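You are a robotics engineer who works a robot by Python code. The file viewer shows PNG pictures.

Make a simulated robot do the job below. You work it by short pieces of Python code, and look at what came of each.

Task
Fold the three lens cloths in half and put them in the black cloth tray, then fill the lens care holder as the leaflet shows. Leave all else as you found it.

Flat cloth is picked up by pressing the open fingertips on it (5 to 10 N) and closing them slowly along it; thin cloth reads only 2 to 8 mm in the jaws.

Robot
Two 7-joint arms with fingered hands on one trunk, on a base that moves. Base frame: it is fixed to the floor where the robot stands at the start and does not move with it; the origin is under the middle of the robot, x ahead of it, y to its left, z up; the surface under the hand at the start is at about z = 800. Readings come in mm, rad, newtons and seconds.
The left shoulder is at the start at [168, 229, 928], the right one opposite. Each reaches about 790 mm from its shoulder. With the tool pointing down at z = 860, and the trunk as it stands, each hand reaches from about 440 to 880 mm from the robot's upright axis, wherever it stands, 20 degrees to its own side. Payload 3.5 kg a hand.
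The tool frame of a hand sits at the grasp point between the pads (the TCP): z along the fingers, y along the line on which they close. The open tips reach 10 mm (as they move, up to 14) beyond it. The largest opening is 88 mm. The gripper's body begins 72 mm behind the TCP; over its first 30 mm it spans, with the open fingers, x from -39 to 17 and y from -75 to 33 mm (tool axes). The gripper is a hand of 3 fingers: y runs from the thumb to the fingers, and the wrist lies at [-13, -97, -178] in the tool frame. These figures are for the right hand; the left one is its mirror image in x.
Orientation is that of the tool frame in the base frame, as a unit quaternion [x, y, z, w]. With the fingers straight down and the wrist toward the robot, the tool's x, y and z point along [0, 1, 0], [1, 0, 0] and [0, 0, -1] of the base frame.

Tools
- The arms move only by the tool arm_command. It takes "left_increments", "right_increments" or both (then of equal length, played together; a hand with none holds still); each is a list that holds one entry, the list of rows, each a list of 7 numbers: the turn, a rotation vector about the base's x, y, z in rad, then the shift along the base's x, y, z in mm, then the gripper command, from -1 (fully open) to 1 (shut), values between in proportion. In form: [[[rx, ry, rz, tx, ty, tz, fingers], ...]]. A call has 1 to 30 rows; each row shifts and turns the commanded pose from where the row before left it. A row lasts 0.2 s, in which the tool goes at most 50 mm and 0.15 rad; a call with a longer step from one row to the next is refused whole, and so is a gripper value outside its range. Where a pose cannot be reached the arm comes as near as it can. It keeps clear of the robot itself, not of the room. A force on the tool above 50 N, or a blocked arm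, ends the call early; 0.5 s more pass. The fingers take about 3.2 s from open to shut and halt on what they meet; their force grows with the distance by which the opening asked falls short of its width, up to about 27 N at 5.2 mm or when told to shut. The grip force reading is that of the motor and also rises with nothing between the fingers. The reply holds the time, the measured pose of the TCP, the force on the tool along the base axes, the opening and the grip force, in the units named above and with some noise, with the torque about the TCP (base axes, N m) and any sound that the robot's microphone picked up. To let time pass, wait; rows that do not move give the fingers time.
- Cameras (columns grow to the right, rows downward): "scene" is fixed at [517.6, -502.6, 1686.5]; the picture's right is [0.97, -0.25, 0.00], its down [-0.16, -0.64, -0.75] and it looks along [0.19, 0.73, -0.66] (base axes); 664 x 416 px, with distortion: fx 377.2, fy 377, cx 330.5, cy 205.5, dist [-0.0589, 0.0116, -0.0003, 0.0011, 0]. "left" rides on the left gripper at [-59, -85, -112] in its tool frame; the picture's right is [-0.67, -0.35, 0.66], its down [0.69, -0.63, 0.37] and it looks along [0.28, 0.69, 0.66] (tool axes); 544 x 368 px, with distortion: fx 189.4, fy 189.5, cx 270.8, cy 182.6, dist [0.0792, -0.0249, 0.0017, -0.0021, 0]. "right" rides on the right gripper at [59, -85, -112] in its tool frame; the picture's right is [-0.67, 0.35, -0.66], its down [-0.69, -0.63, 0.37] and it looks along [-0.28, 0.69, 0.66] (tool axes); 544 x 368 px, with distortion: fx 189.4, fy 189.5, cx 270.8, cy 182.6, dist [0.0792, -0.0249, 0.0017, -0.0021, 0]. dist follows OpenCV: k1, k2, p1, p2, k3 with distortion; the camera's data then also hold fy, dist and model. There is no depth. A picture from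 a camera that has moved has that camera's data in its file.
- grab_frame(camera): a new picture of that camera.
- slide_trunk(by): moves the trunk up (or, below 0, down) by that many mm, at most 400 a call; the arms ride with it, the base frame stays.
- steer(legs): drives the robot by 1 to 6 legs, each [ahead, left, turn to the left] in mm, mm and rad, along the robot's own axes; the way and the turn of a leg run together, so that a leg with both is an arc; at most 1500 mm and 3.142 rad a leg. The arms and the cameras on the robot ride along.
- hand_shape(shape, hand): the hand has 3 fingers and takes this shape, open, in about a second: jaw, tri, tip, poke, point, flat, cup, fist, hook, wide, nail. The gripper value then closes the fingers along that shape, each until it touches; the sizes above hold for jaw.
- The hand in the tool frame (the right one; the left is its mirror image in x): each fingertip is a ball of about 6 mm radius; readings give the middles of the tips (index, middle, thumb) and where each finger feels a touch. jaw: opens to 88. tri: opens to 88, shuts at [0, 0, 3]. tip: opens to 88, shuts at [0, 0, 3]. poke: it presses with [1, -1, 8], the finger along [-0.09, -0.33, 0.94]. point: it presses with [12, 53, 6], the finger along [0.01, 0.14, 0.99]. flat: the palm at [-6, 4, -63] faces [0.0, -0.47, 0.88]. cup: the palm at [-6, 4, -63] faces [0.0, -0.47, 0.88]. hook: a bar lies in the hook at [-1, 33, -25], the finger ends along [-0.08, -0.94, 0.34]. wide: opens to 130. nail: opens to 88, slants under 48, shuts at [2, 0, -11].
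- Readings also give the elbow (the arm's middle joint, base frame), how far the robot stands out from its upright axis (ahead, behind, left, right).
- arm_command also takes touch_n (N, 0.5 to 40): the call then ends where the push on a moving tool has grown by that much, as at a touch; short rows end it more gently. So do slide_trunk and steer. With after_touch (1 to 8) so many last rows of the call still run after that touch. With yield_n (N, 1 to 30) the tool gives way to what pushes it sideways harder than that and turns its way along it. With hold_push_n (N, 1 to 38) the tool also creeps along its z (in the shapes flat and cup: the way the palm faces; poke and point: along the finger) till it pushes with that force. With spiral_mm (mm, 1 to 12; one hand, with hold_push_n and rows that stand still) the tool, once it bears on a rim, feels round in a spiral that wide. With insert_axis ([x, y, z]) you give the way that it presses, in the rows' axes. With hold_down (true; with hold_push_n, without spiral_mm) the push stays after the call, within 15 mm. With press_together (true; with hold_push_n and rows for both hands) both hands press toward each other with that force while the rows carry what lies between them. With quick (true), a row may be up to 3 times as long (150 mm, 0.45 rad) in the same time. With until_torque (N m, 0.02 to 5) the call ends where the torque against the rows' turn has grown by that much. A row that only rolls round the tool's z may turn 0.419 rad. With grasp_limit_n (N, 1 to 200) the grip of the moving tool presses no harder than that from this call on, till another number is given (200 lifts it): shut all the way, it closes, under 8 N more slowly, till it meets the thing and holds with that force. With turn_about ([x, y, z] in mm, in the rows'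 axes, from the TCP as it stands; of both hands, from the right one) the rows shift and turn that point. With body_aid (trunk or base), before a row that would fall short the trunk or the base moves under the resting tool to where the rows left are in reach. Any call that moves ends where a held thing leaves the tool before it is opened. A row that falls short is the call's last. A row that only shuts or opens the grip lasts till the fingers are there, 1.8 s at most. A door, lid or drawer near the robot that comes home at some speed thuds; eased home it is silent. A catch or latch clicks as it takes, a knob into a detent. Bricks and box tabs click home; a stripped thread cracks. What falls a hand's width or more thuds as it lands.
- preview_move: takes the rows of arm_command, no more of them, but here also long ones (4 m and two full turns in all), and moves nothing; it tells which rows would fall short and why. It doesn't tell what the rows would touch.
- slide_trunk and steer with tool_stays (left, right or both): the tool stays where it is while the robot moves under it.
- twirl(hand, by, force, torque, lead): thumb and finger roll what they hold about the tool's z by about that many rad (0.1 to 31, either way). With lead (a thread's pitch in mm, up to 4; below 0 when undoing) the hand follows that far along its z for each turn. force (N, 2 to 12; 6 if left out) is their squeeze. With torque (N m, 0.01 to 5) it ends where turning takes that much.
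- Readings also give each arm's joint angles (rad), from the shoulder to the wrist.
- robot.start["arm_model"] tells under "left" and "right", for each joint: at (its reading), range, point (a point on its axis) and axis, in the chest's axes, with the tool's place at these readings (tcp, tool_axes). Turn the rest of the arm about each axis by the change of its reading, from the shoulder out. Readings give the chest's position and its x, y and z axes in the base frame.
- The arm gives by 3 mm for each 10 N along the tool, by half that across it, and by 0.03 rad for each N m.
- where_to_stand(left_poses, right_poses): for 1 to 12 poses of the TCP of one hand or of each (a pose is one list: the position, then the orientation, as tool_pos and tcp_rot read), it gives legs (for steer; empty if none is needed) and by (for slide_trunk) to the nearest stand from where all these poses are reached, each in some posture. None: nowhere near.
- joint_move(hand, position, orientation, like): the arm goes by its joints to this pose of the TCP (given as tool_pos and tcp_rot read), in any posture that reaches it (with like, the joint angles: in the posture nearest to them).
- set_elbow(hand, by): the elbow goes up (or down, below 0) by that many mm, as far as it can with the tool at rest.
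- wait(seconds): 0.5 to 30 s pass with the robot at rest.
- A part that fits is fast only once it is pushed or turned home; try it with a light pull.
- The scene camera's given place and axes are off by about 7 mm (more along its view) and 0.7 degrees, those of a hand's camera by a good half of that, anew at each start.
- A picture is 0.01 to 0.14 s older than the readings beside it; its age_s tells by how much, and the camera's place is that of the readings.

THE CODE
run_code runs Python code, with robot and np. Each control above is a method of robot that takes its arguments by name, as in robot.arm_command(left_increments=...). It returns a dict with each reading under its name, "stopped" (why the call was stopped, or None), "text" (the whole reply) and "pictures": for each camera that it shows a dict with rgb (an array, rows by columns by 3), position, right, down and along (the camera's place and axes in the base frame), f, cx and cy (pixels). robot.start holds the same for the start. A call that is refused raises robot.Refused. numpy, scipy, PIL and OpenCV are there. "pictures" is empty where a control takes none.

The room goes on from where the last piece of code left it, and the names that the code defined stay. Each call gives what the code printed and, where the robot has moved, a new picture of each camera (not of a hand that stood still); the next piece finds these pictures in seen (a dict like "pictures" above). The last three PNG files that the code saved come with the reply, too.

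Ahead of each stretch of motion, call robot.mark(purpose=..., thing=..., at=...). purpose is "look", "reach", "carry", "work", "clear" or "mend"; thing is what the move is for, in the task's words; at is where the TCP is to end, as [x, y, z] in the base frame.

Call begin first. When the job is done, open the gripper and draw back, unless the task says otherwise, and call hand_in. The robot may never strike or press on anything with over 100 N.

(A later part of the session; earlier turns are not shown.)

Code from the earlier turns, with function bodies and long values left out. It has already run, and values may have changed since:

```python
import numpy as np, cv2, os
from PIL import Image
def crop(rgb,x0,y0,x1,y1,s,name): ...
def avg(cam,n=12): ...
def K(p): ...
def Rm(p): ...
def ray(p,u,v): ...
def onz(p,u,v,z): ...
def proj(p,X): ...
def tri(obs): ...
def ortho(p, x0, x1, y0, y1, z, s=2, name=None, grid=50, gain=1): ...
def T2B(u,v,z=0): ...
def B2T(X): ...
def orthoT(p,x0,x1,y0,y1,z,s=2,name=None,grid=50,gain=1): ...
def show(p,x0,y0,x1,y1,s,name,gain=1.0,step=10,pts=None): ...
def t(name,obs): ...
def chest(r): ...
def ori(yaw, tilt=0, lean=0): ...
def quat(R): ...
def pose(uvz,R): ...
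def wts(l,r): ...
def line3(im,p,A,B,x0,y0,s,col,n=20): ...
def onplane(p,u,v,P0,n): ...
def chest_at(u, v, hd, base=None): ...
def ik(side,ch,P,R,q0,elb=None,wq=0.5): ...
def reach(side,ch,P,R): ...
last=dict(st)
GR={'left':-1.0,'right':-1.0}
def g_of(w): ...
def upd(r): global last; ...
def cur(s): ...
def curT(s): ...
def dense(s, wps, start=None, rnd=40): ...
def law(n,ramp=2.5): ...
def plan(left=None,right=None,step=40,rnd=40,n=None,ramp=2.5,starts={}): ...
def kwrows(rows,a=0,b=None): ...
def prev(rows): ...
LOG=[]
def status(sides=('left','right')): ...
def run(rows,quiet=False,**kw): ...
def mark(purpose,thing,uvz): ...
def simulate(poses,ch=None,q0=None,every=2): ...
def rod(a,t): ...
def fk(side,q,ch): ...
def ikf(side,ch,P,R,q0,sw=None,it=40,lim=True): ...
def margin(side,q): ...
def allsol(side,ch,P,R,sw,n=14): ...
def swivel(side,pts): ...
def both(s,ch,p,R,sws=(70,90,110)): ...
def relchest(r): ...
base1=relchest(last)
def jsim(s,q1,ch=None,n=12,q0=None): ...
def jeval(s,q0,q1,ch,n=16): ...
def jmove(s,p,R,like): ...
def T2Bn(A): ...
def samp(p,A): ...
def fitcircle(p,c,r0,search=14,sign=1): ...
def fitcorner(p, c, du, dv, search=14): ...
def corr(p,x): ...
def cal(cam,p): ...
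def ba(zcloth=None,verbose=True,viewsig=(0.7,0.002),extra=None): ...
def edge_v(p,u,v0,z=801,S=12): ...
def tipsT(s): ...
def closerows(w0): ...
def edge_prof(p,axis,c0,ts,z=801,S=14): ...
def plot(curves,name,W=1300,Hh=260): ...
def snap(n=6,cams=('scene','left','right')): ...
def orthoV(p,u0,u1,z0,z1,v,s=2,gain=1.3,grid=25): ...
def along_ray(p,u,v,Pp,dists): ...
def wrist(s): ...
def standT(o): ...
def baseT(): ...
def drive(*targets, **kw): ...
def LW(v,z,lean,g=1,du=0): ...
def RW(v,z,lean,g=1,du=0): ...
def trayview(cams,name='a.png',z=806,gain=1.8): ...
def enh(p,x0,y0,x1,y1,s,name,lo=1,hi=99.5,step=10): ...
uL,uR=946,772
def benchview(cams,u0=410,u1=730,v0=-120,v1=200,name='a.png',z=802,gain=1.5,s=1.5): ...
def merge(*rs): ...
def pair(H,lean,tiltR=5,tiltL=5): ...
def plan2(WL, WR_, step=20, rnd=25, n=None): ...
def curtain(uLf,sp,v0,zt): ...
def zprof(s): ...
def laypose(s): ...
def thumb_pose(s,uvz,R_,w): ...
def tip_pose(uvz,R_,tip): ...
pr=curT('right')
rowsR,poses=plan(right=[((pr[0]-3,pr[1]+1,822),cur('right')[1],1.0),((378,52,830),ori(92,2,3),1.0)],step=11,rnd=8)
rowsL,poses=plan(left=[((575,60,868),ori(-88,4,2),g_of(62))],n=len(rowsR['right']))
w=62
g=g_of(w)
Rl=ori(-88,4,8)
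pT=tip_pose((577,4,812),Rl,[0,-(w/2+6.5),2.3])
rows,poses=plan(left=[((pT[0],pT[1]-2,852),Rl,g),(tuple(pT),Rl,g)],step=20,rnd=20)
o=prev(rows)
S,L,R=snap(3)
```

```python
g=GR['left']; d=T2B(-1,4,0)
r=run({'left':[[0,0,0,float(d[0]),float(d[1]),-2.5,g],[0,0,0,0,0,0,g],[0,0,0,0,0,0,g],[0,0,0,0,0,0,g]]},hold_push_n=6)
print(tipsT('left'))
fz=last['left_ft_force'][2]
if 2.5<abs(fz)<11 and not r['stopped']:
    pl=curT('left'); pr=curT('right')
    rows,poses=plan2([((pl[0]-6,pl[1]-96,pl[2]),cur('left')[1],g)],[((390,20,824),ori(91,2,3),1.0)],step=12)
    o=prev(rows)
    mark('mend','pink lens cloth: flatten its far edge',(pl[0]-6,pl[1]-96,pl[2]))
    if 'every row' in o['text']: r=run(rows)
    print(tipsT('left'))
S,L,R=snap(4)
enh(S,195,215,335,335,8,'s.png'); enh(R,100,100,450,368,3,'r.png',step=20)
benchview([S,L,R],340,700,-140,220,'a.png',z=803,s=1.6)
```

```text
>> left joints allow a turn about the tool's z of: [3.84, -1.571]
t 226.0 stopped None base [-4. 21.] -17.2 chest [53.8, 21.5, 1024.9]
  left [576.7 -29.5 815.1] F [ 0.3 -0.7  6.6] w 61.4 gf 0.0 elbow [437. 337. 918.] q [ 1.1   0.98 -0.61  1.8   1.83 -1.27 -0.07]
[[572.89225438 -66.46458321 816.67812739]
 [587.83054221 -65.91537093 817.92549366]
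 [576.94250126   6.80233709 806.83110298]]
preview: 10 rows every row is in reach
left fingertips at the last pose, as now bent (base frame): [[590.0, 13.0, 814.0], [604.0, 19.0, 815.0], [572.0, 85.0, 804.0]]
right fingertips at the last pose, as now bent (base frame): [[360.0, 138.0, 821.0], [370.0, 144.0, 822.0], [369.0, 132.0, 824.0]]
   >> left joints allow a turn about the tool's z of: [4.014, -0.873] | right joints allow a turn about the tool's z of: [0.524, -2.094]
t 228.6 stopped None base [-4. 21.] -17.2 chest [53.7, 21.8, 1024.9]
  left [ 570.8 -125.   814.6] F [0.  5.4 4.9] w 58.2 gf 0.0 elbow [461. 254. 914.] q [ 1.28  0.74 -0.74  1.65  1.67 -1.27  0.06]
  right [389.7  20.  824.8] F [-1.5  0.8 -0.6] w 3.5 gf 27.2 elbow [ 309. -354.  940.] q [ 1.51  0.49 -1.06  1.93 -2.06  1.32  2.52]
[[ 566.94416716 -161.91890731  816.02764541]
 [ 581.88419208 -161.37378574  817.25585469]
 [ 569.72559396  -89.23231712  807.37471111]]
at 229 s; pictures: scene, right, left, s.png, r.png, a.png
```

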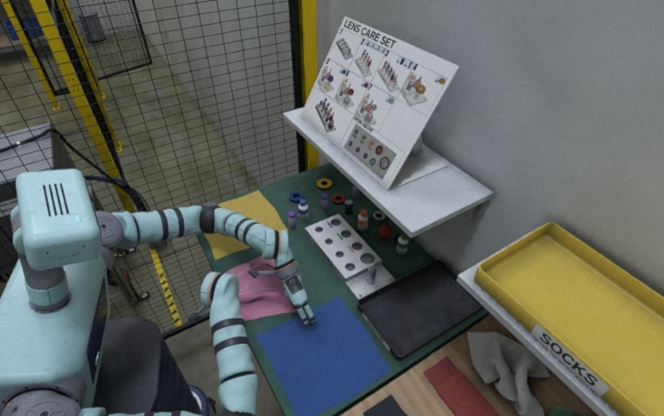

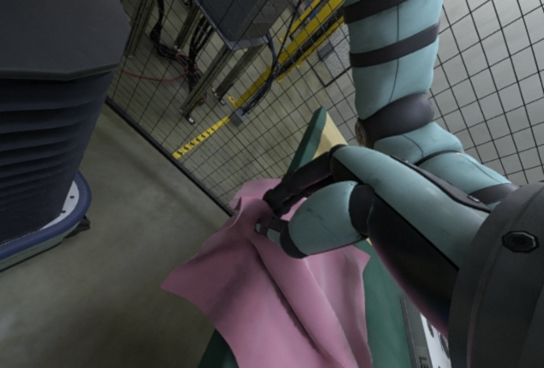

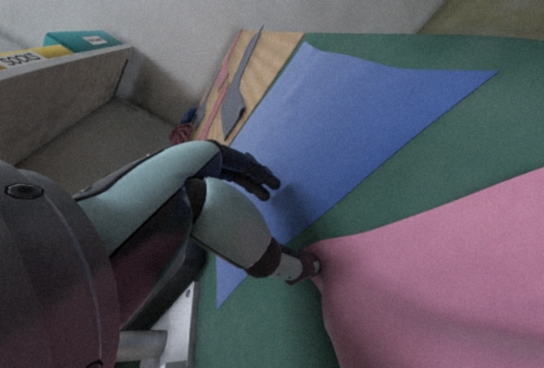

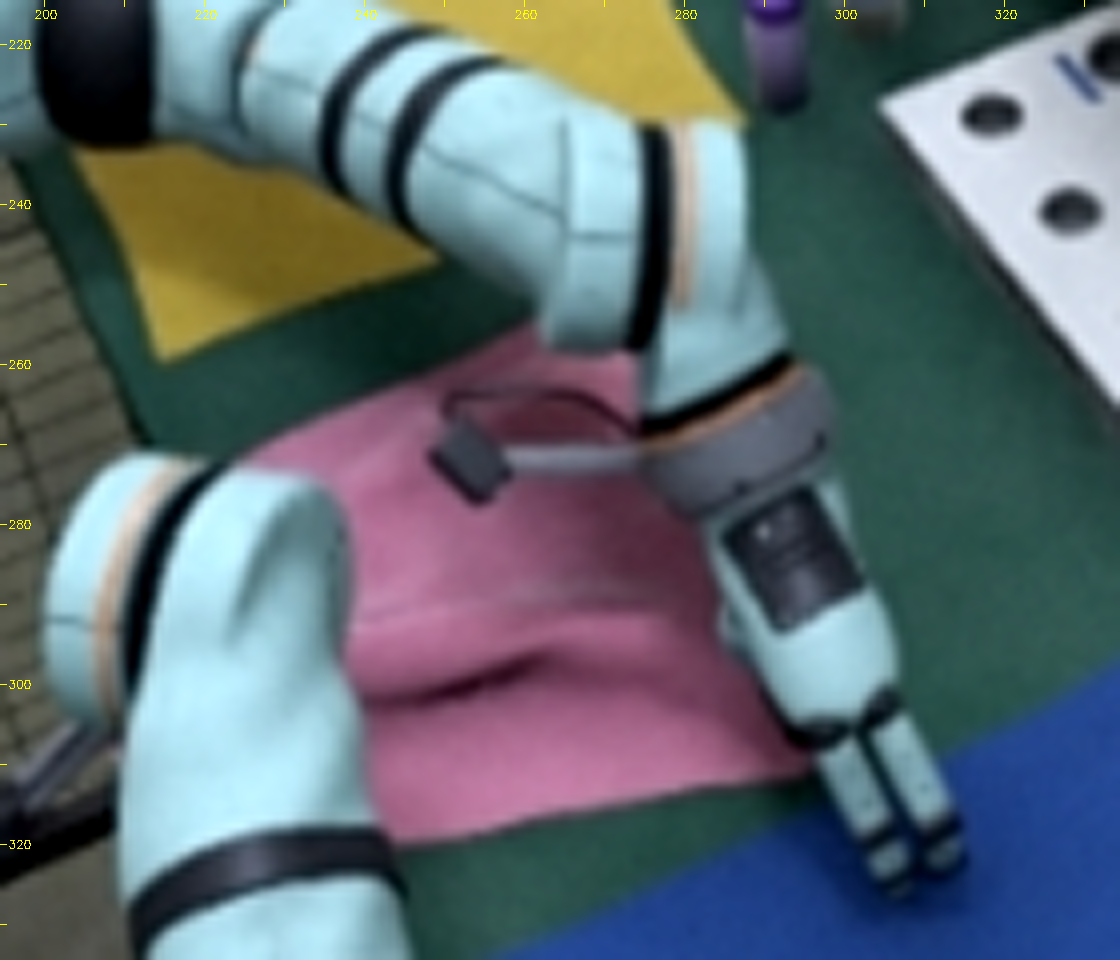

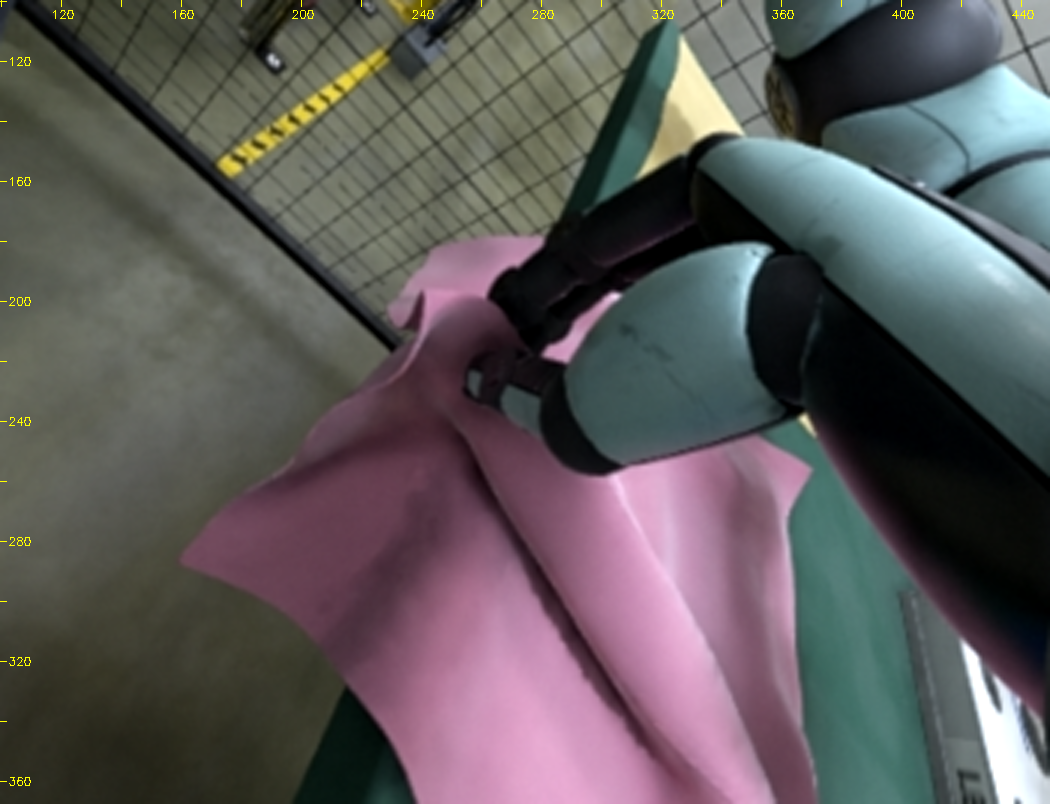

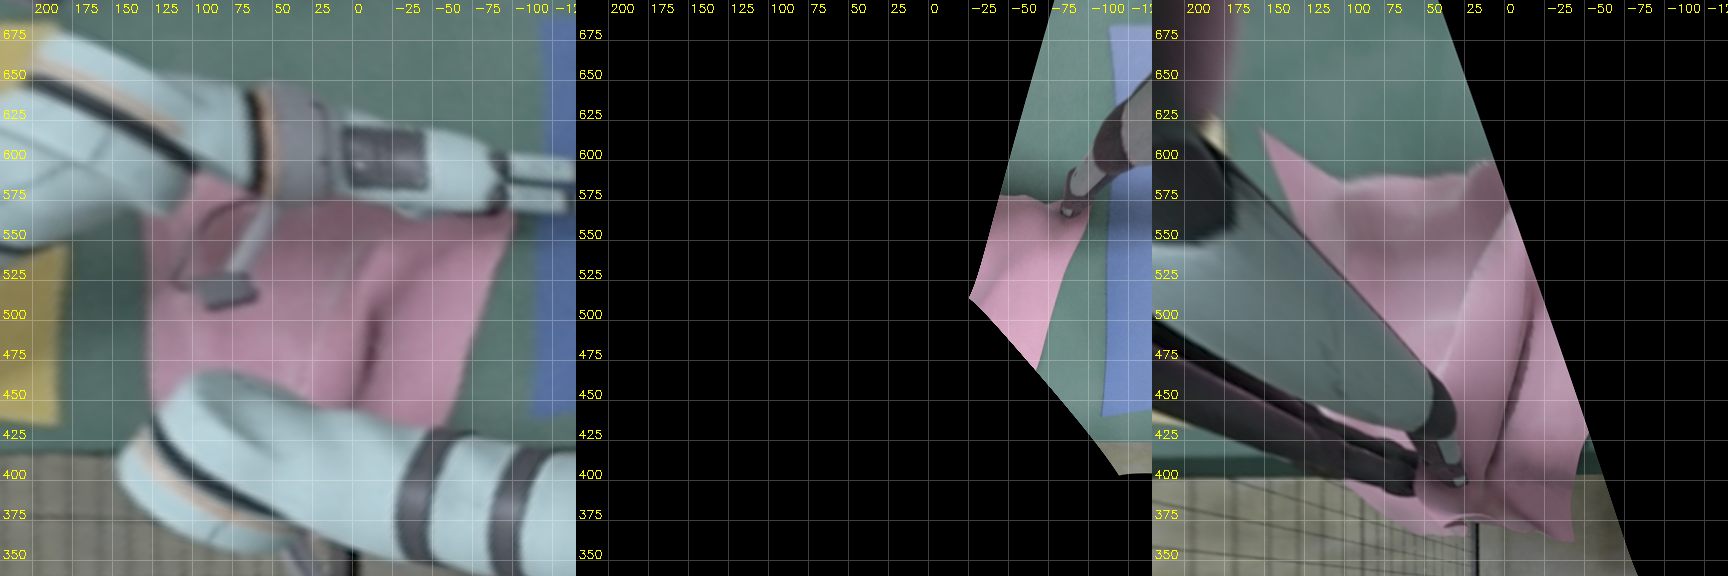

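```python
w=62; g=g_of(w); pl=curT('left')
Rl=ori(-95,3,0.5)
wp=[((pl[0],pl[1]+6,842),cur('left')[1],g),((556,5,858),Rl,g),((556,16,850),Rl,g)]
rows,poses=plan(left=wp,step=26,rnd=20)
mark('reach','pink lens cloth: far end of its centre line',(556,16,812))
r=run(rows)
if r['stopped']:
    rows,poses=plan(left=wp,step=26,rnd=20); r=run(rows)
S,L,R=snap(4)
enh(S,195,215,335,335,8,'s.png'); enh(L,240,60,544,368,3,'l.png',step=20)
benchview([S,L,R],340,700,-140,220,'a.png',z=803,s=1.6)
```

```text
>> left joints allow a turn about the tool's z of: [1.222, -2.094]
t 230.9 stopped None base [-4. 21.] -17.2 chest [54.6, 21.8, 1024.8]
  left [556.   15.3 848.3] F [ 0.9 -0.1 -0.6] w 61.2 gf 0.1 elbow [437. 363. 959.] q [ 1.17  1.13 -0.62  1.87  2.08 -1.44 -0.08]
at 231 s; pictures: scene, left, s.png, l.png, a.png
```

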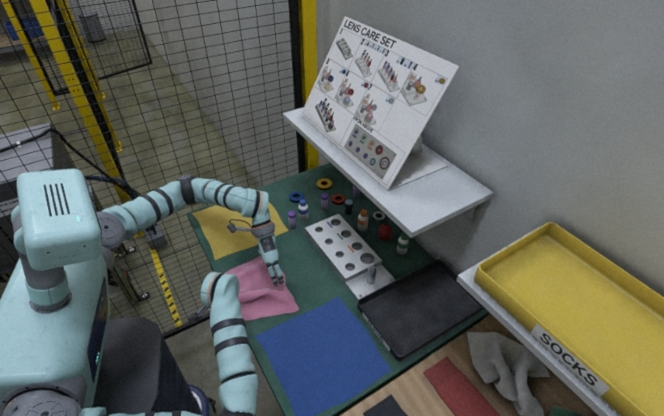

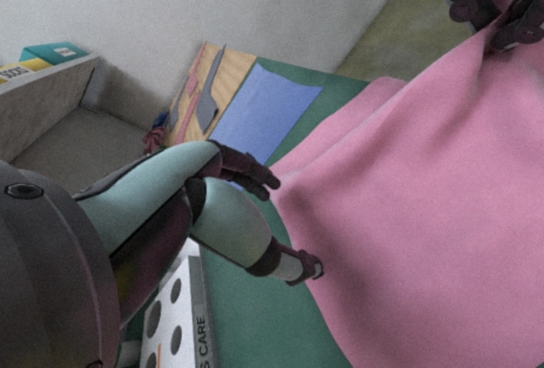

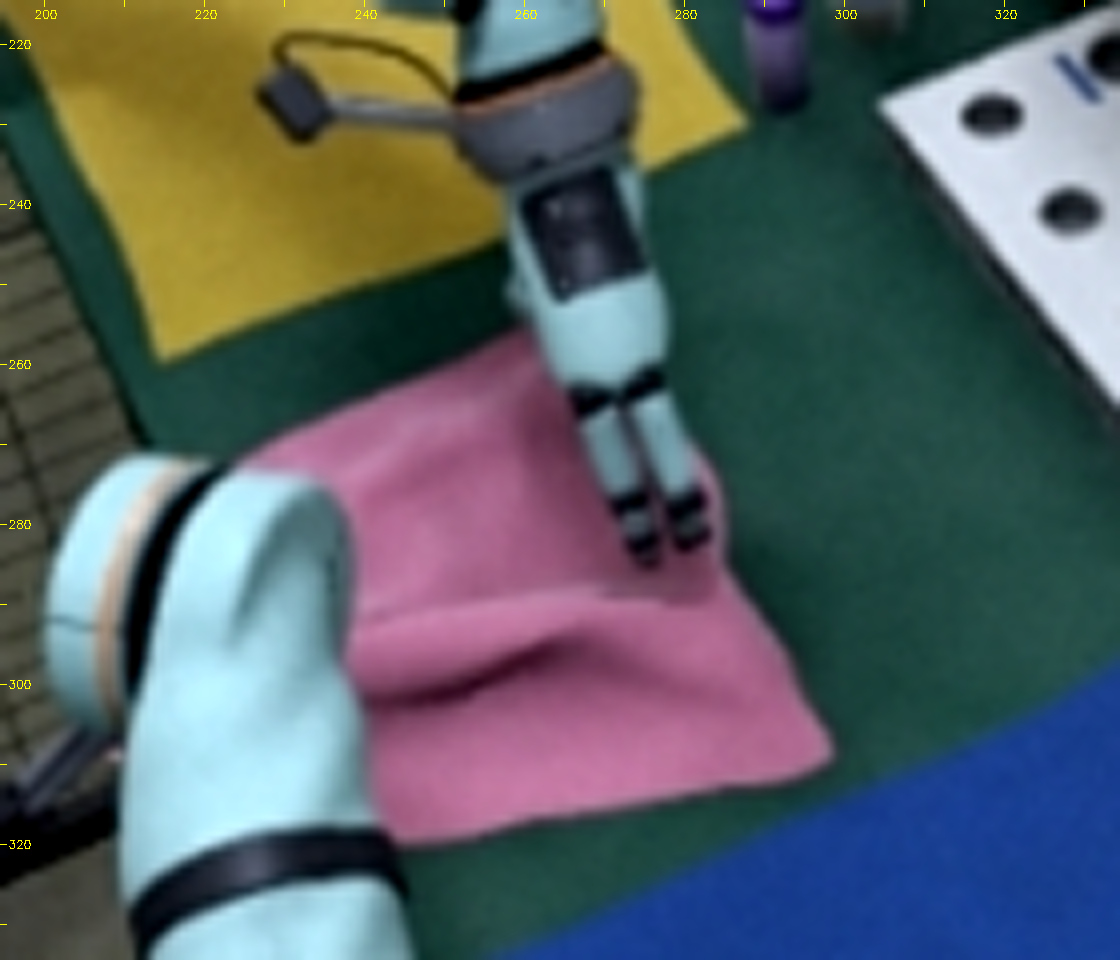

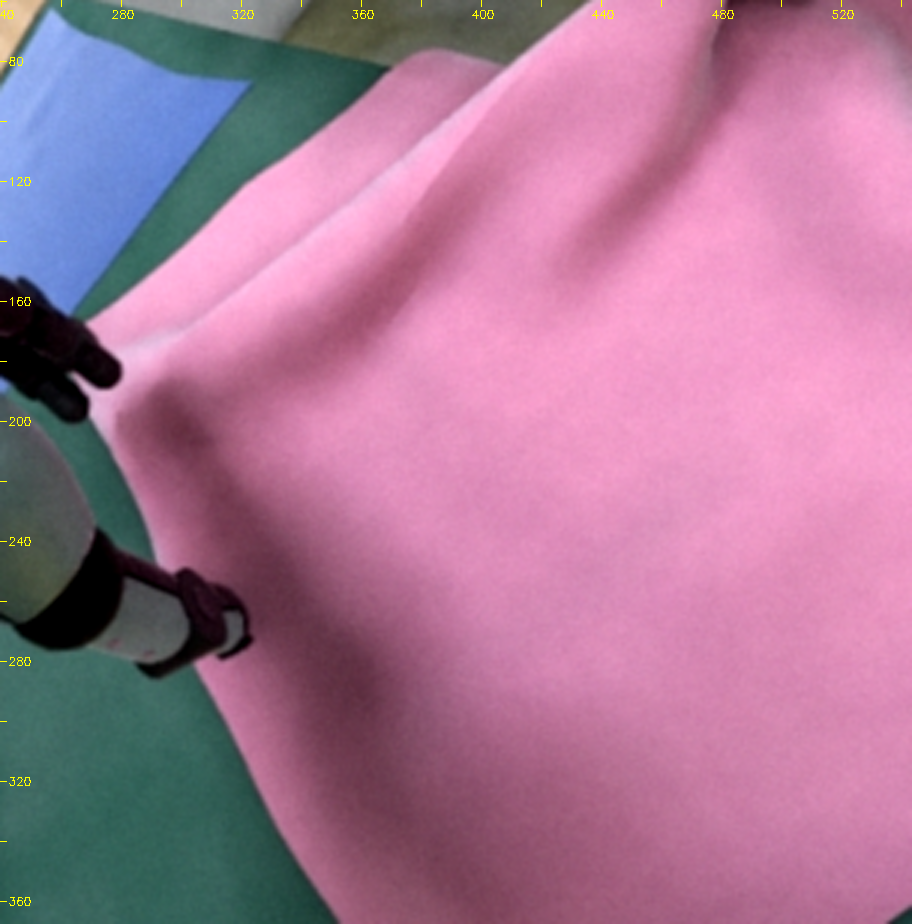

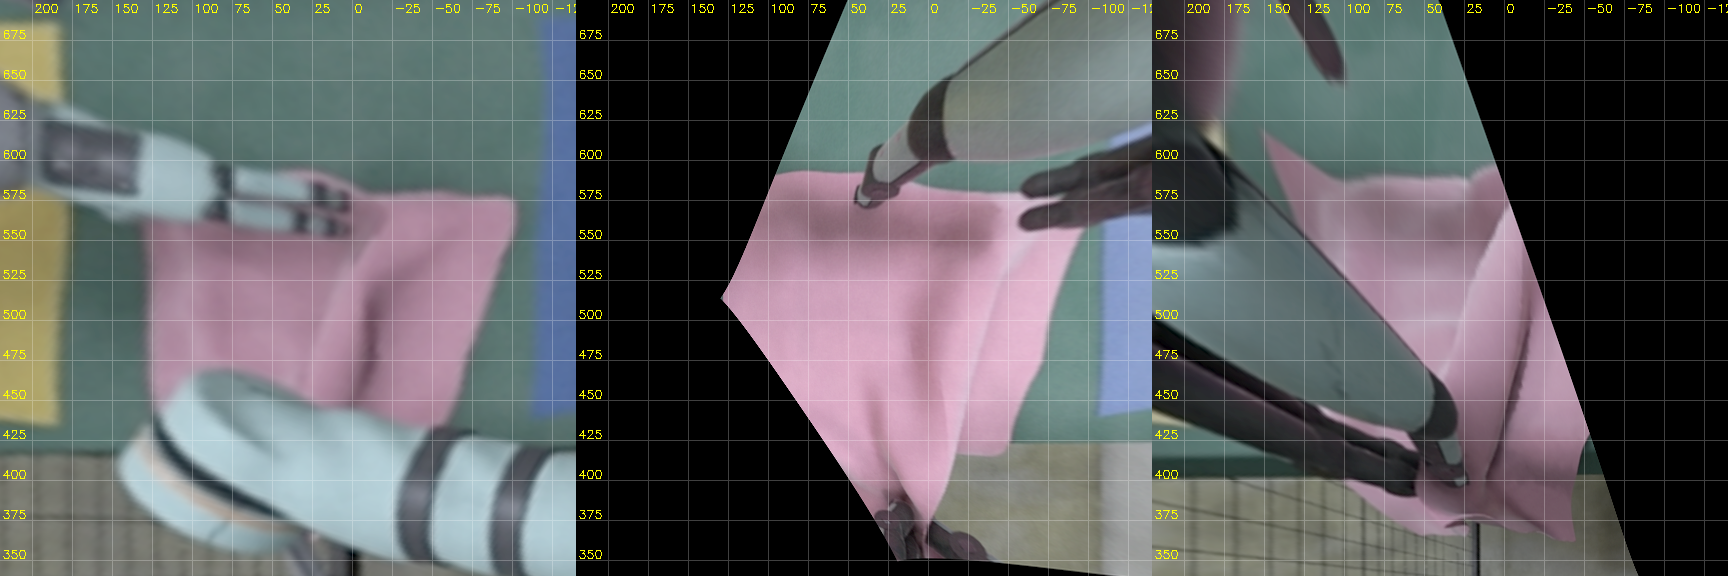

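```python
g=GR['left']; Rl=ori(-96,3,0.3)
rows,poses=plan(left=[((554.5,16.5,814.5),Rl,g)],step=14)
r=run(rows); print(tipsT('left'))
mark('work','pink lens cloth: gather its centre line',(554.5,16.5,811))
r=run({'left':[[0,0,0,0,0,-3,g],[0,0,0,0,0,0,g],[0,0,0,0,0,0,g],[0,0,0,0,0,0,1.0],[0,0,0,0,0,0,1.0],[0,0,0,0,0,0,1.0]]},hold_push_n=7)
print(tipsT('left'))
S,L,R=snap(4)
enh(S,195,215,335,335,8,'s.png'); enh(L,240,0,544,368,3,'l.png',step=20)
benchview([S,L,R],340,700,-140,220,'a.png',z=803,s=1.6)
```

```text
>> left joints allow a turn about the tool's z of: [1.396, -2.094]
t 232.2 stopped None base [-4. 21.] -17.2 chest [54.4, 21.7, 1024.8]
  left [554.4  16.7 813.8] F [0.2 0.4 0.4] w 61.2 gf 0.0 elbow [431. 363. 941.] q [ 1.1   1.1  -0.64  1.86  2.01 -1.4  -0.14]
[[545.82177153 -19.35136726 810.88231595]
 [560.71704107 -20.89560849 811.75195051]
 [558.03366178  54.37717547 810.23291455]]
   >> left joints allow a turn about the tool's z of: [1.396, -1.92]
t 236.5 stopped None base [-4. 21.] -17.2 chest [54.0, 21.2, 1024.9]
  left [554.4  15.2 808.8] F [ 3.9 -2.8  6.7] w 13.3 gf 27.0 elbow [430. 362. 938.] q [ 1.1   1.09 -0.64  1.86  2.   -1.4  -0.15]
[[547.02644511   3.948565   806.94663699]
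 [562.46783596   6.58096571 808.05294402]
 [550.72371507  13.04112842 812.73502929]]
at 237 s; pictures: scene, left, s.png, l.png, a.png
```

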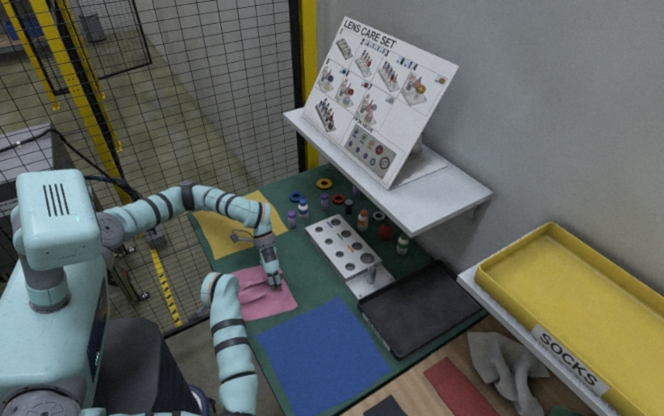

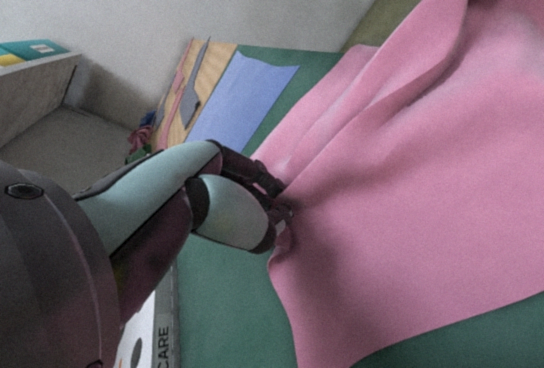

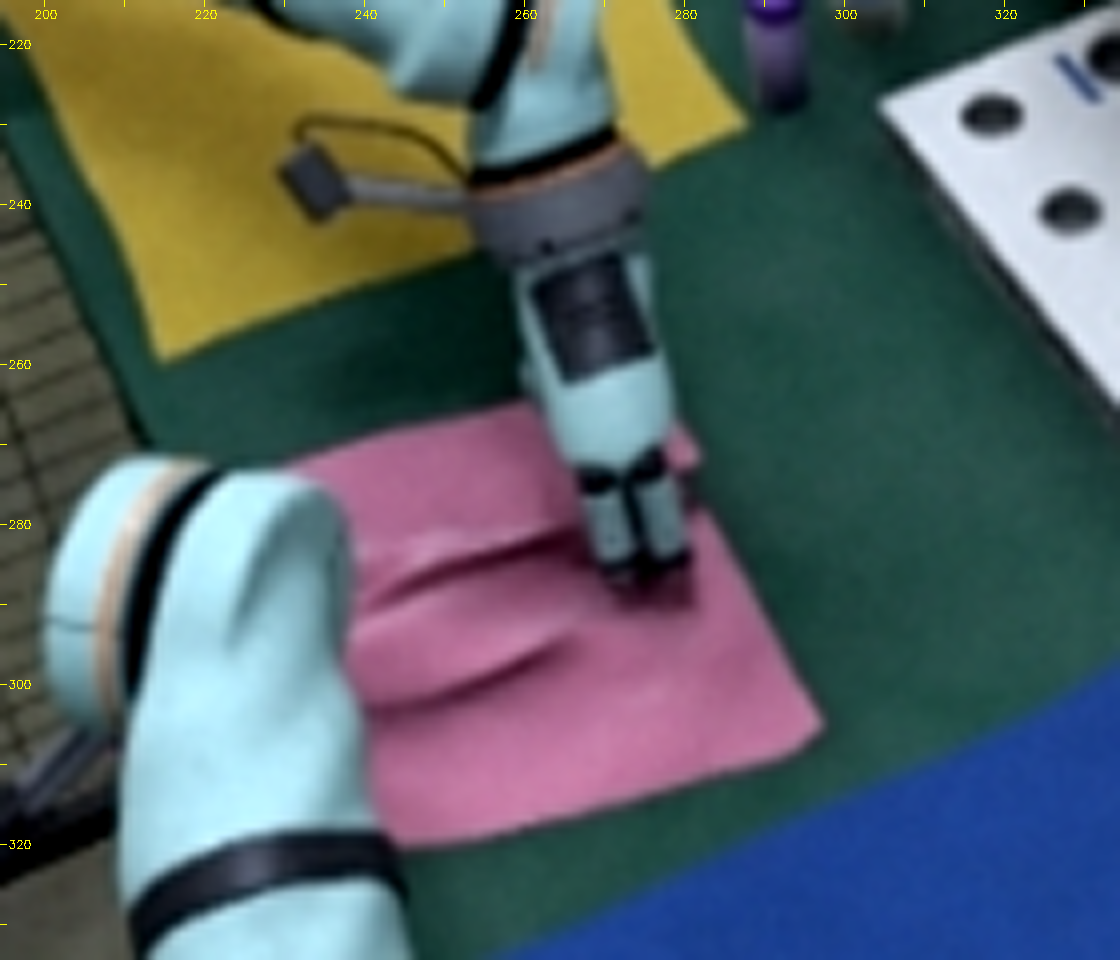

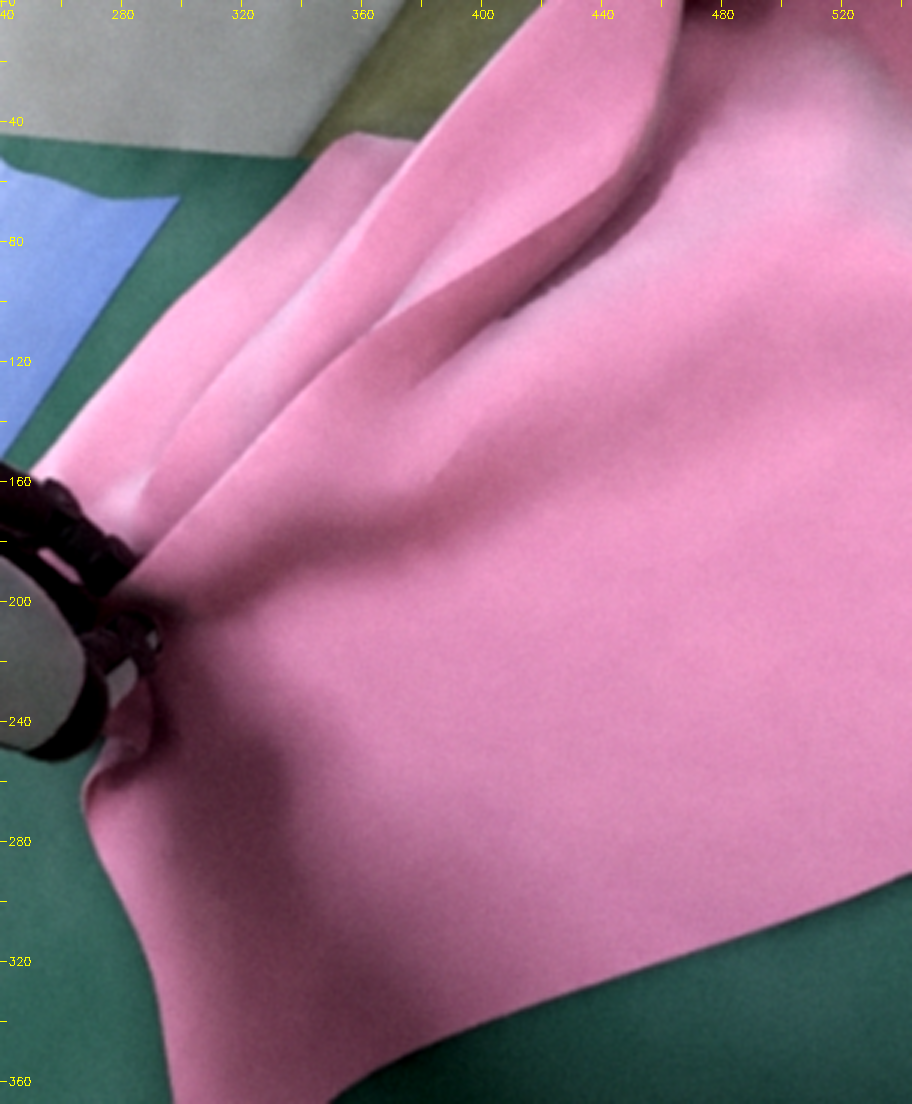

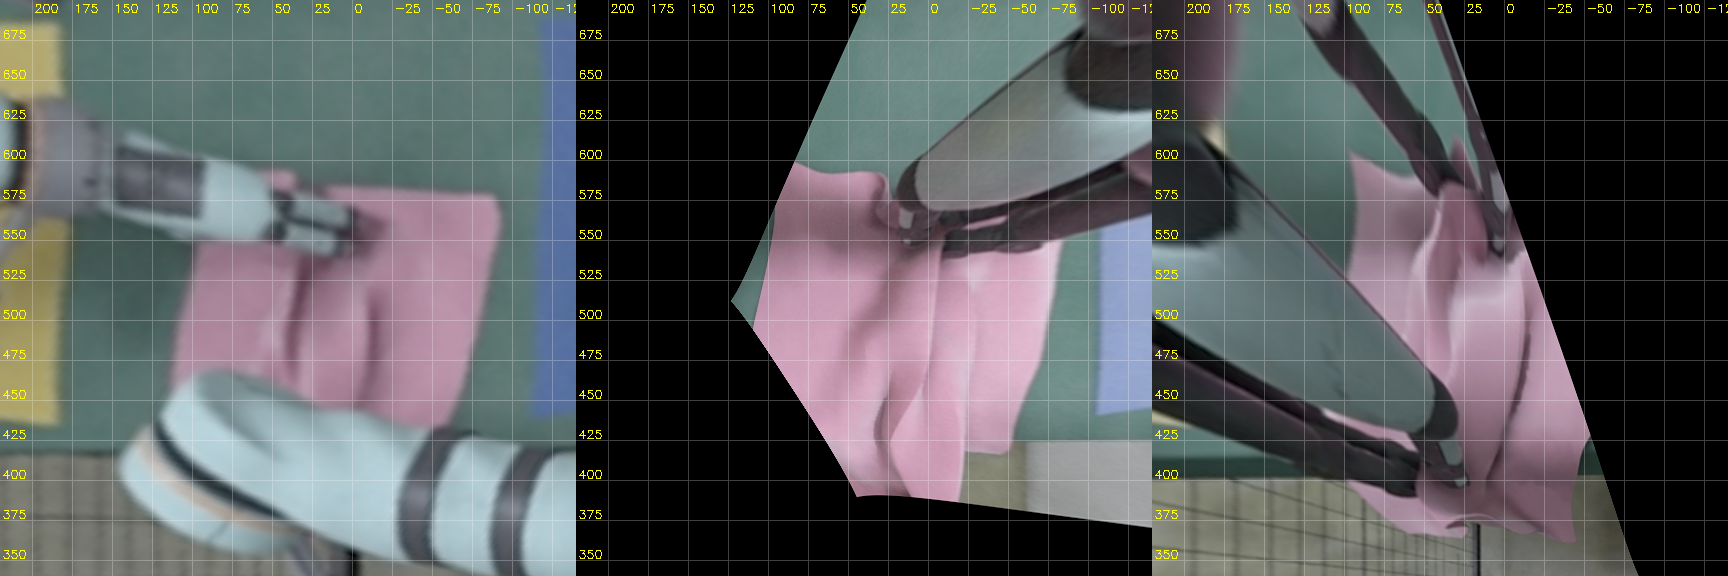

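```python
print(uL,uR)
for r_ in LOG:
    x,y,h=r_['robot x, y, heading']; b=B2T([x,y,0])
    if b[0]>200:
        print(r_['t'],np.round(b[:2]),r_['chest position'],'L',np.round(B2T(r_['left_tool_pos'])),np.round(r_['left_joint angles'],2),'R',np.round(B2T(r_['right_tool_pos'])))
am=robot.start['arm_model']['left']
print(am)
```

```text
946 772
43.5 [ 262. -272.] [400.1, -179.8, 1025.3] L [ 955. -216.  823.] [ 1.11  1.03 -0.46  1.41  2.04 -1.5  -0.49] R [ 772. -217.  823.]
46.4 [ 262. -272.] [400.3, -180.0, 1025.3] L [ 956. -214.  873.] [ 1.18  1.08 -0.44  1.42  2.14 -1.56 -0.44] R [ 771. -213.  872.]
48.0 [ 262. -272.] [400.2, -180.1, 1025.3] L [ 950. -219.  818.] [ 1.16  1.02 -0.51  1.37  2.08 -1.56 -0.43] R [ 772. -219.  820.]
51.7 [ 263. -272.] [398.7, -180.5, 1025.5] L [ 950. -219.  814.] [ 1.15  1.01 -0.51  1.36  2.07 -1.55 -0.44] R [ 771. -219.  815.]
54.0 [ 262. -272.] [400.4, -180.3, 1025.3] L [ 954. -270.  878.] [ 1.23  0.97 -0.45  1.39  2.09 -1.49 -0.43] R [ 775. -271.  878.]
57.0 [ 262. -272.] [400.3, -180.3, 1025.3] L [ 927. -246.  820.] [ 1.17  1.   -0.55  1.46  2.06 -1.53 -0.32] R [ 775. -270.  877.]
61.8 [ 262. -272.] [399.4, -180.6, 1025.4] L [ 926. -247.  816.] [ 1.16  1.   -0.55  1.45  2.05 -1.53 -0.32] R [ 775. -270.  877.]
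65.6 [ 262. -272.] [400.3, -180.5, 1025.3] L [ 946. -289.  936.] [ 1.18  0.93 -0.28  1.4   2.25 -1.41 -0.55] R [ 773. -290.  939.]
67.7 [ 262. -272.] [400.1, -180.5, 1025.3] L [ 925. -280.  950.] [ 1.11  0.97 -0.23  1.5   2.28 -1.38 -0.52] R [ 752. -280.  978.]
{'at': [2.87054, 0.39078, 1.19381, 2.02231, -0.96569, -2.49652, -0.94859], 'range': [[-1.15192, 2.96706], [-0.40143, 2.56563], [-2.56563, 2.56563], [0.03491, 2.51327], [-2.86234, 2.86234], [-2.86234, 2.86234], [-3.00197, 3.00197]], 'point': [[35.0, 172.5, -0.3], [40.2, 228.3, 37.1], [63.8, 210.4, 122.4], [108.1, 194.2, 329.9], [68.5, 280.4, 344.2], [-20.0, 451.0, 314.5], [29.9, 451.0, 291.5]], 'axis': [[0.0018, -0.9552, -0.296], [-0.9647, -0.0795, 0.2509], [-0.262, 0.1973, -0.9447], [-0.8875, -0.4337, 0.1555], [0.4553, -0.8772, 0.1523], [-0.1593, -0.5057, 0.8479], [-0.9081, -0.0008, 0.4187]], 'slides': [False, False, False, False, False, False, False], 'tcp': [149.5, 438.5, 203.7], 'tool_axes': [[-0.0004, 1.0, 0.001], [0.8809, -0.0001, 0.4732], [0.4732, 0.0011, -0.8809]]}
at 237 s; pictures: none, as the robot has not moved
```

```python
print([l for l in last['text'].split('\n') if 'stands out' in l])
def margin_path(s,ch,wps,seed):
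    q=np.array(seed); out=[]
    for p,R_,*_ in wps:
        q,e,pts=ik(s,ch,T2B(*p),R_,q)
        out.append('(e%.0f q4 %.2f m%.2f)'%(e,q[3],margin(s,q)))
    return ' '.join(out)
uLt,uRt=955,776
prof=[(-150,953,31,31),(-150,912,22,22),(-185,912,22,22),(-215,900,14,22),(-245,874,2,24),(-270,850,-6,26),(-285,832,-10,28),(-316,824,-12,28)]
WLt=[((uLt,v,z),ori(-90,10,ll),1) for v,z,ll,lr in prof]; WRt=[((uRt,v,z),ori(90,3,lr),1) for v,z,ll,lr in prof]
qL0=[1.11,1.03,-0.46,1.41,2.04,-1.5,-0.49]; qR0=last['right_joint angles']
for st in ((262,-272),(275,-290),(290,-300),(300,-300)):
    ch=chest_at(st[0],st[1],-17.2,base1)
    print(st); print(' L',margin_path('left',ch,WLt,qL0)); print(' R',margin_path('right',ch,WRt,[1.6,0.4,-1.0,1.2,-1.8,1.3,1.8]))
```

```text
['stands out: [570.0, 250.0, 530.0, 330.0]']
(262, -272)
 L (e0 q4 1.22 m0.28) (e0 q4 1.27 m0.41) (e0 q4 1.31 m0.49) (e0 q4 1.35 m0.64) (e0 q4 1.36 m0.82) (e0 q4 1.33 m0.94) (e0 q4 1.29 m1.01) (e0 q4 1.22 m1.07)
 R (e0 q4 1.22 m0.51) (e0 q4 1.18 m0.50) (e0 q4 1.27 m0.59) (e0 q4 1.34 m0.66) (e0 q4 1.39 m0.72) (e0 q4 1.41 m0.77) (e0 q4 1.40 m0.79) (e0 q4 1.42 m0.85)
(275, -290)
 L (e0 q4 1.27 m0.24) (e0 q4 1.33 m0.37) (e0 q4 1.37 m0.45) (e0 q4 1.42 m0.61) (e0 q4 1.45 m0.80) (e0 q4 1.42 m0.92) (e0 q4 1.40 m0.99) (e0 q4 1.33 m1.05)
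 R (e0 q4 1.25 m0.48) (e0 q4 1.20 m0.47) (e0 q4 1.31 m0.56) (e0 q4 1.38 m0.64) (e0 q4 1.43 m0.70) (e0 q4 1.46 m0.75) (e0 q4 1.46 m0.77) (e0 q4 1.48 m0.83)
(290, -300)
 L (e0 q4 1.34 m0.22) (e0 q4 1.40 m0.36) (e0 q4 1.44 m0.44) (e0 q4 1.50 m0.60) (e0 q4 1.53 m0.79) (e0 q4 1.52 m0.91) (e0 q4 1.49 m0.98) (e0 q4 1.44 m1.04)
 R (e0 q4 1.30 m0.47) (e0 q4 1.26 m0.46) (e0 q4 1.36 m0.56) (e0 q4 1.44 m0.63) (e0 q4 1.50 m0.70) (e0 q4 1.52 m0.75) (e0 q4 1.52 m0.77) (e0 q4 1.55 m0.84)
(300, -300)
 L (e0 q4 1.40 m0.22) (e0 q4 1.45 m0.36) (e0 q4 1.50 m0.45) (e0 q4 1.55 m0.60) (e0 q4 1.58 m0.79) (e0 q4 1.57 m0.92) (e0 q4 1.54 m0.97) (e0 q4 1.49 m1.02)
 R (e0 q4 1.36 m0.48) (e0 q4 1.32 m0.47) (e0 q4 1.42 m0.57) (e0 q4 1.49 m0.64) (e0 q4 1.55 m0.71) (e0 q4 1.57 m0.76) (e0 q4 1.58 m0.78) (e0 q4 1.60 m0.85)
at 237 s; pictures: none, as the robot has not moved
```

```python
for st in ((262,-240),(262,-210),(245,-240)):
    ch=chest_at(st[0],st[1],-17.2,base1)
    print(st); print(' L',margin_path('left',ch,WLt,qL0)); print(' R',margin_path('right',ch,WRt,[1.6,0.4,-1.0,1.2,-1.8,1.3,1.8]))
pl=curT('left'); pr=curT('right')
vr=96
WL=[((pl[0]+4,pl[1],850),ori(-95,4,5),1),((600,35,930),ori(-92,7,24),1),((689,vr,953),ori(-90,10,31),1)]
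WRr=[((pr[0]+1,pr[1],855),ori(91,2,6),1),((426,35,930),ori(90,3,24),1),((513,vr,953),ori(90,3,31),1)]
rows,poses=plan2(WL,WRr,step=26,rnd=40)
o=prev(rows); simulate(poses,every=4)
```

```text
(262, -240)
 L (e0 q4 1.26 m0.35) (e0 q4 1.31 m0.48) (e0 q4 1.33 m0.55) (e0 q4 1.35 m0.70) (e0 q4 1.33 m0.87) (e0 q4 1.28 m0.98) (e0 q4 1.23 m1.04) (e0 q4 1.14 m1.07)
 R (e0 q4 1.30 m0.59) (e0 q4 1.27 m0.58) (e0 q4 1.34 m0.67) (e0 q4 1.39 m0.74) (e0 q4 1.43 m0.80) (e0 q4 1.44 m0.84) (e0 q4 1.42 m0.85) (e0 q4 1.43 m0.91)
(262, -210)
 L (e0 q4 1.28 m0.41) (e0 q4 1.32 m0.54) (e0 q4 1.33 m0.61) (e0 q4 1.34 m0.75) (e0 q4 1.30 m0.91) (e0 q4 1.22 m1.01) (e0 q4 1.16 m1.07) (e0 q4 1.04 m1.00)
 R (e0 q4 1.35 m0.66) (e0 q4 1.33 m0.66) (e0 q4 1.39 m0.74) (e0 q4 1.43 m0.81) (e0 q4 1.46 m0.86) (e0 q4 1.45 m0.90) (e0 q4 1.43 m0.91) (e0 q4 1.43 m0.97)
(245, -240)
 L (e0 q4 1.14 m0.34) (e0 q4 1.20 m0.47) (e0 q4 1.22 m0.54) (e0 q4 1.24 m0.69) (e0 q4 1.23 m0.86) (e0 q4 1.17 m0.98) (e0 q4 1.12 m1.04) (e0 q4 1.01 m0.98)
 R (e0 q4 1.19 m0.56) (e0 q4 1.16 m0.55) (e0 q4 1.24 m0.64) (e0 q4 1.29 m0.71) (e0 q4 1.33 m0.77) (e0 q4 1.34 m0.81) (e0 q4 1.32 m0.82) (e0 q4 1.33 m0.88)
preview: 12 rows every row is in reach
left fingertips at the last pose, as now bent (base frame): [[625.0, 285.0, 953.0], [640.0, 292.0, 953.0], [625.0, 297.0, 954.0]]
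right fingertips at the last pose, as now bent (base frame): [[454.0, 249.0, 952.0], [465.0, 254.0, 954.0], [463.0, 242.0, 950.0]]
left 0 tcp [555.  15. 817.] err 0.0 elb [431. 362. 938.] wr [568. 115. 993.] [ 1.1   1.09 -0.63  1.84  2.02 -1.4  -0.16]
left 4 tcp [584.  27. 899.] err 0.0 elb [420. 381. 944.] wr [ 590.  171. 1042.] [ 1.04  1.13 -0.39  1.78  2.22 -1.34 -0.33]
left 8 tcp [649.  69. 943.] err 0.0 elb [423. 375. 940.] wr [ 648.  237. 1055.] [ 1.04  1.09 -0.22  1.49  2.43 -1.44 -0.57]
left 11 tcp [689.  96. 953.] err 0.0 elb [434. 361. 947.] wr [ 684.  271. 1056.] [ 1.11  1.06 -0.2   1.26  2.51 -1.56 -0.68]
right 0 tcp [390.  19. 830.] err 0.0 elb [ 308. -355.  940.] wr [ 397.  -89. 1002.] [ 1.51  0.49 -1.04  1.91 -2.04  1.32  2.5 ]
right 4 tcp [412.  29. 901.] err 0.0 elb [ 306. -357.  935.] wr [ 419. -116. 1043.] [ 1.48  0.48 -0.85  1.86 -1.88  1.27  2.41]
right 8 tcp [474.  69. 943.] err 0.0 elb [ 323. -309.  937.] wr [ 481. -100. 1055.] [ 1.52  0.32 -0.75  1.55 -1.75  1.22  2.21]
right 11 tcp [513.  96. 953.] err 0.0 elb [ 334. -270.  949.] wr [ 520.  -79. 1056.] [ 1.59  0.2  -0.72  1.29 -1.69  1.22  2.05]
at 237 s; pictures: scene
```

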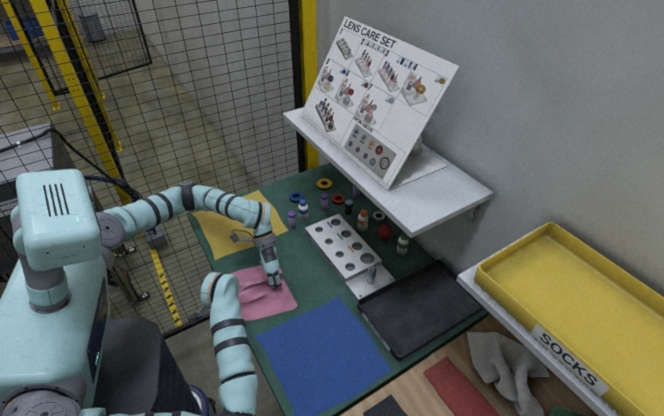

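```python
vr=71
WL=[((pl[0]+4,pl[1],850),ori(-95,4,5),1),((600,30,930),ori(-92,7,24),1),((689,vr,953),ori(-90,10,31),1)]
WRr=[((pr[0]+1,pr[1],855),ori(91,2,6),1),((426,30,930),ori(90,3,24),1),((513,vr,953),ori(90,3,31),1)]
rows,poses=plan2(WL,WRr,step=24,rnd=40)
mark('work','pink lens cloth: fold it in half',(689,vr,953))
r=run(rows)
S,L,R=snap(4)
enh(S,215,185,345,325,7,'s.png')
Image.fromarray(np.hstack([show(L,0,0,544,368,1.6,None,1.3,50),show(R,0,0,544,368,1.6,None,1.3,50)])).save('h.png')
Image.fromarray(np.hstack([orthoV(p,450,750,790,990,vr,s=2) for p in (S,L,R)])).save('a.png')
```

```text
>> left joints allow a turn about the tool's z of: [0.873, -2.793] | right joints allow a turn about the tool's z of: [0.524, -1.047]
t 239.4 stopped None base [-4. 21.] -17.2 chest [55.1, 22.4, 1024.8]
  left [689.7  72.1 950.4] F [-3.4 -0.  -0.9] w 4.1 gf 26.2 elbow [438. 357. 950.] q [ 1.14  1.06 -0.25  1.3   2.48 -1.49 -0.67]
  right [514.   72.3 952.4] F [-0.4 -0.7 -0.5] w 3.5 gf 26.7 elbow [ 331. -292.  950.] q [ 1.58  0.27 -0.73  1.36 -1.66  1.23  2.06]
at 240 s; pictures: scene, right, left, s.png, h.png, a.png
```

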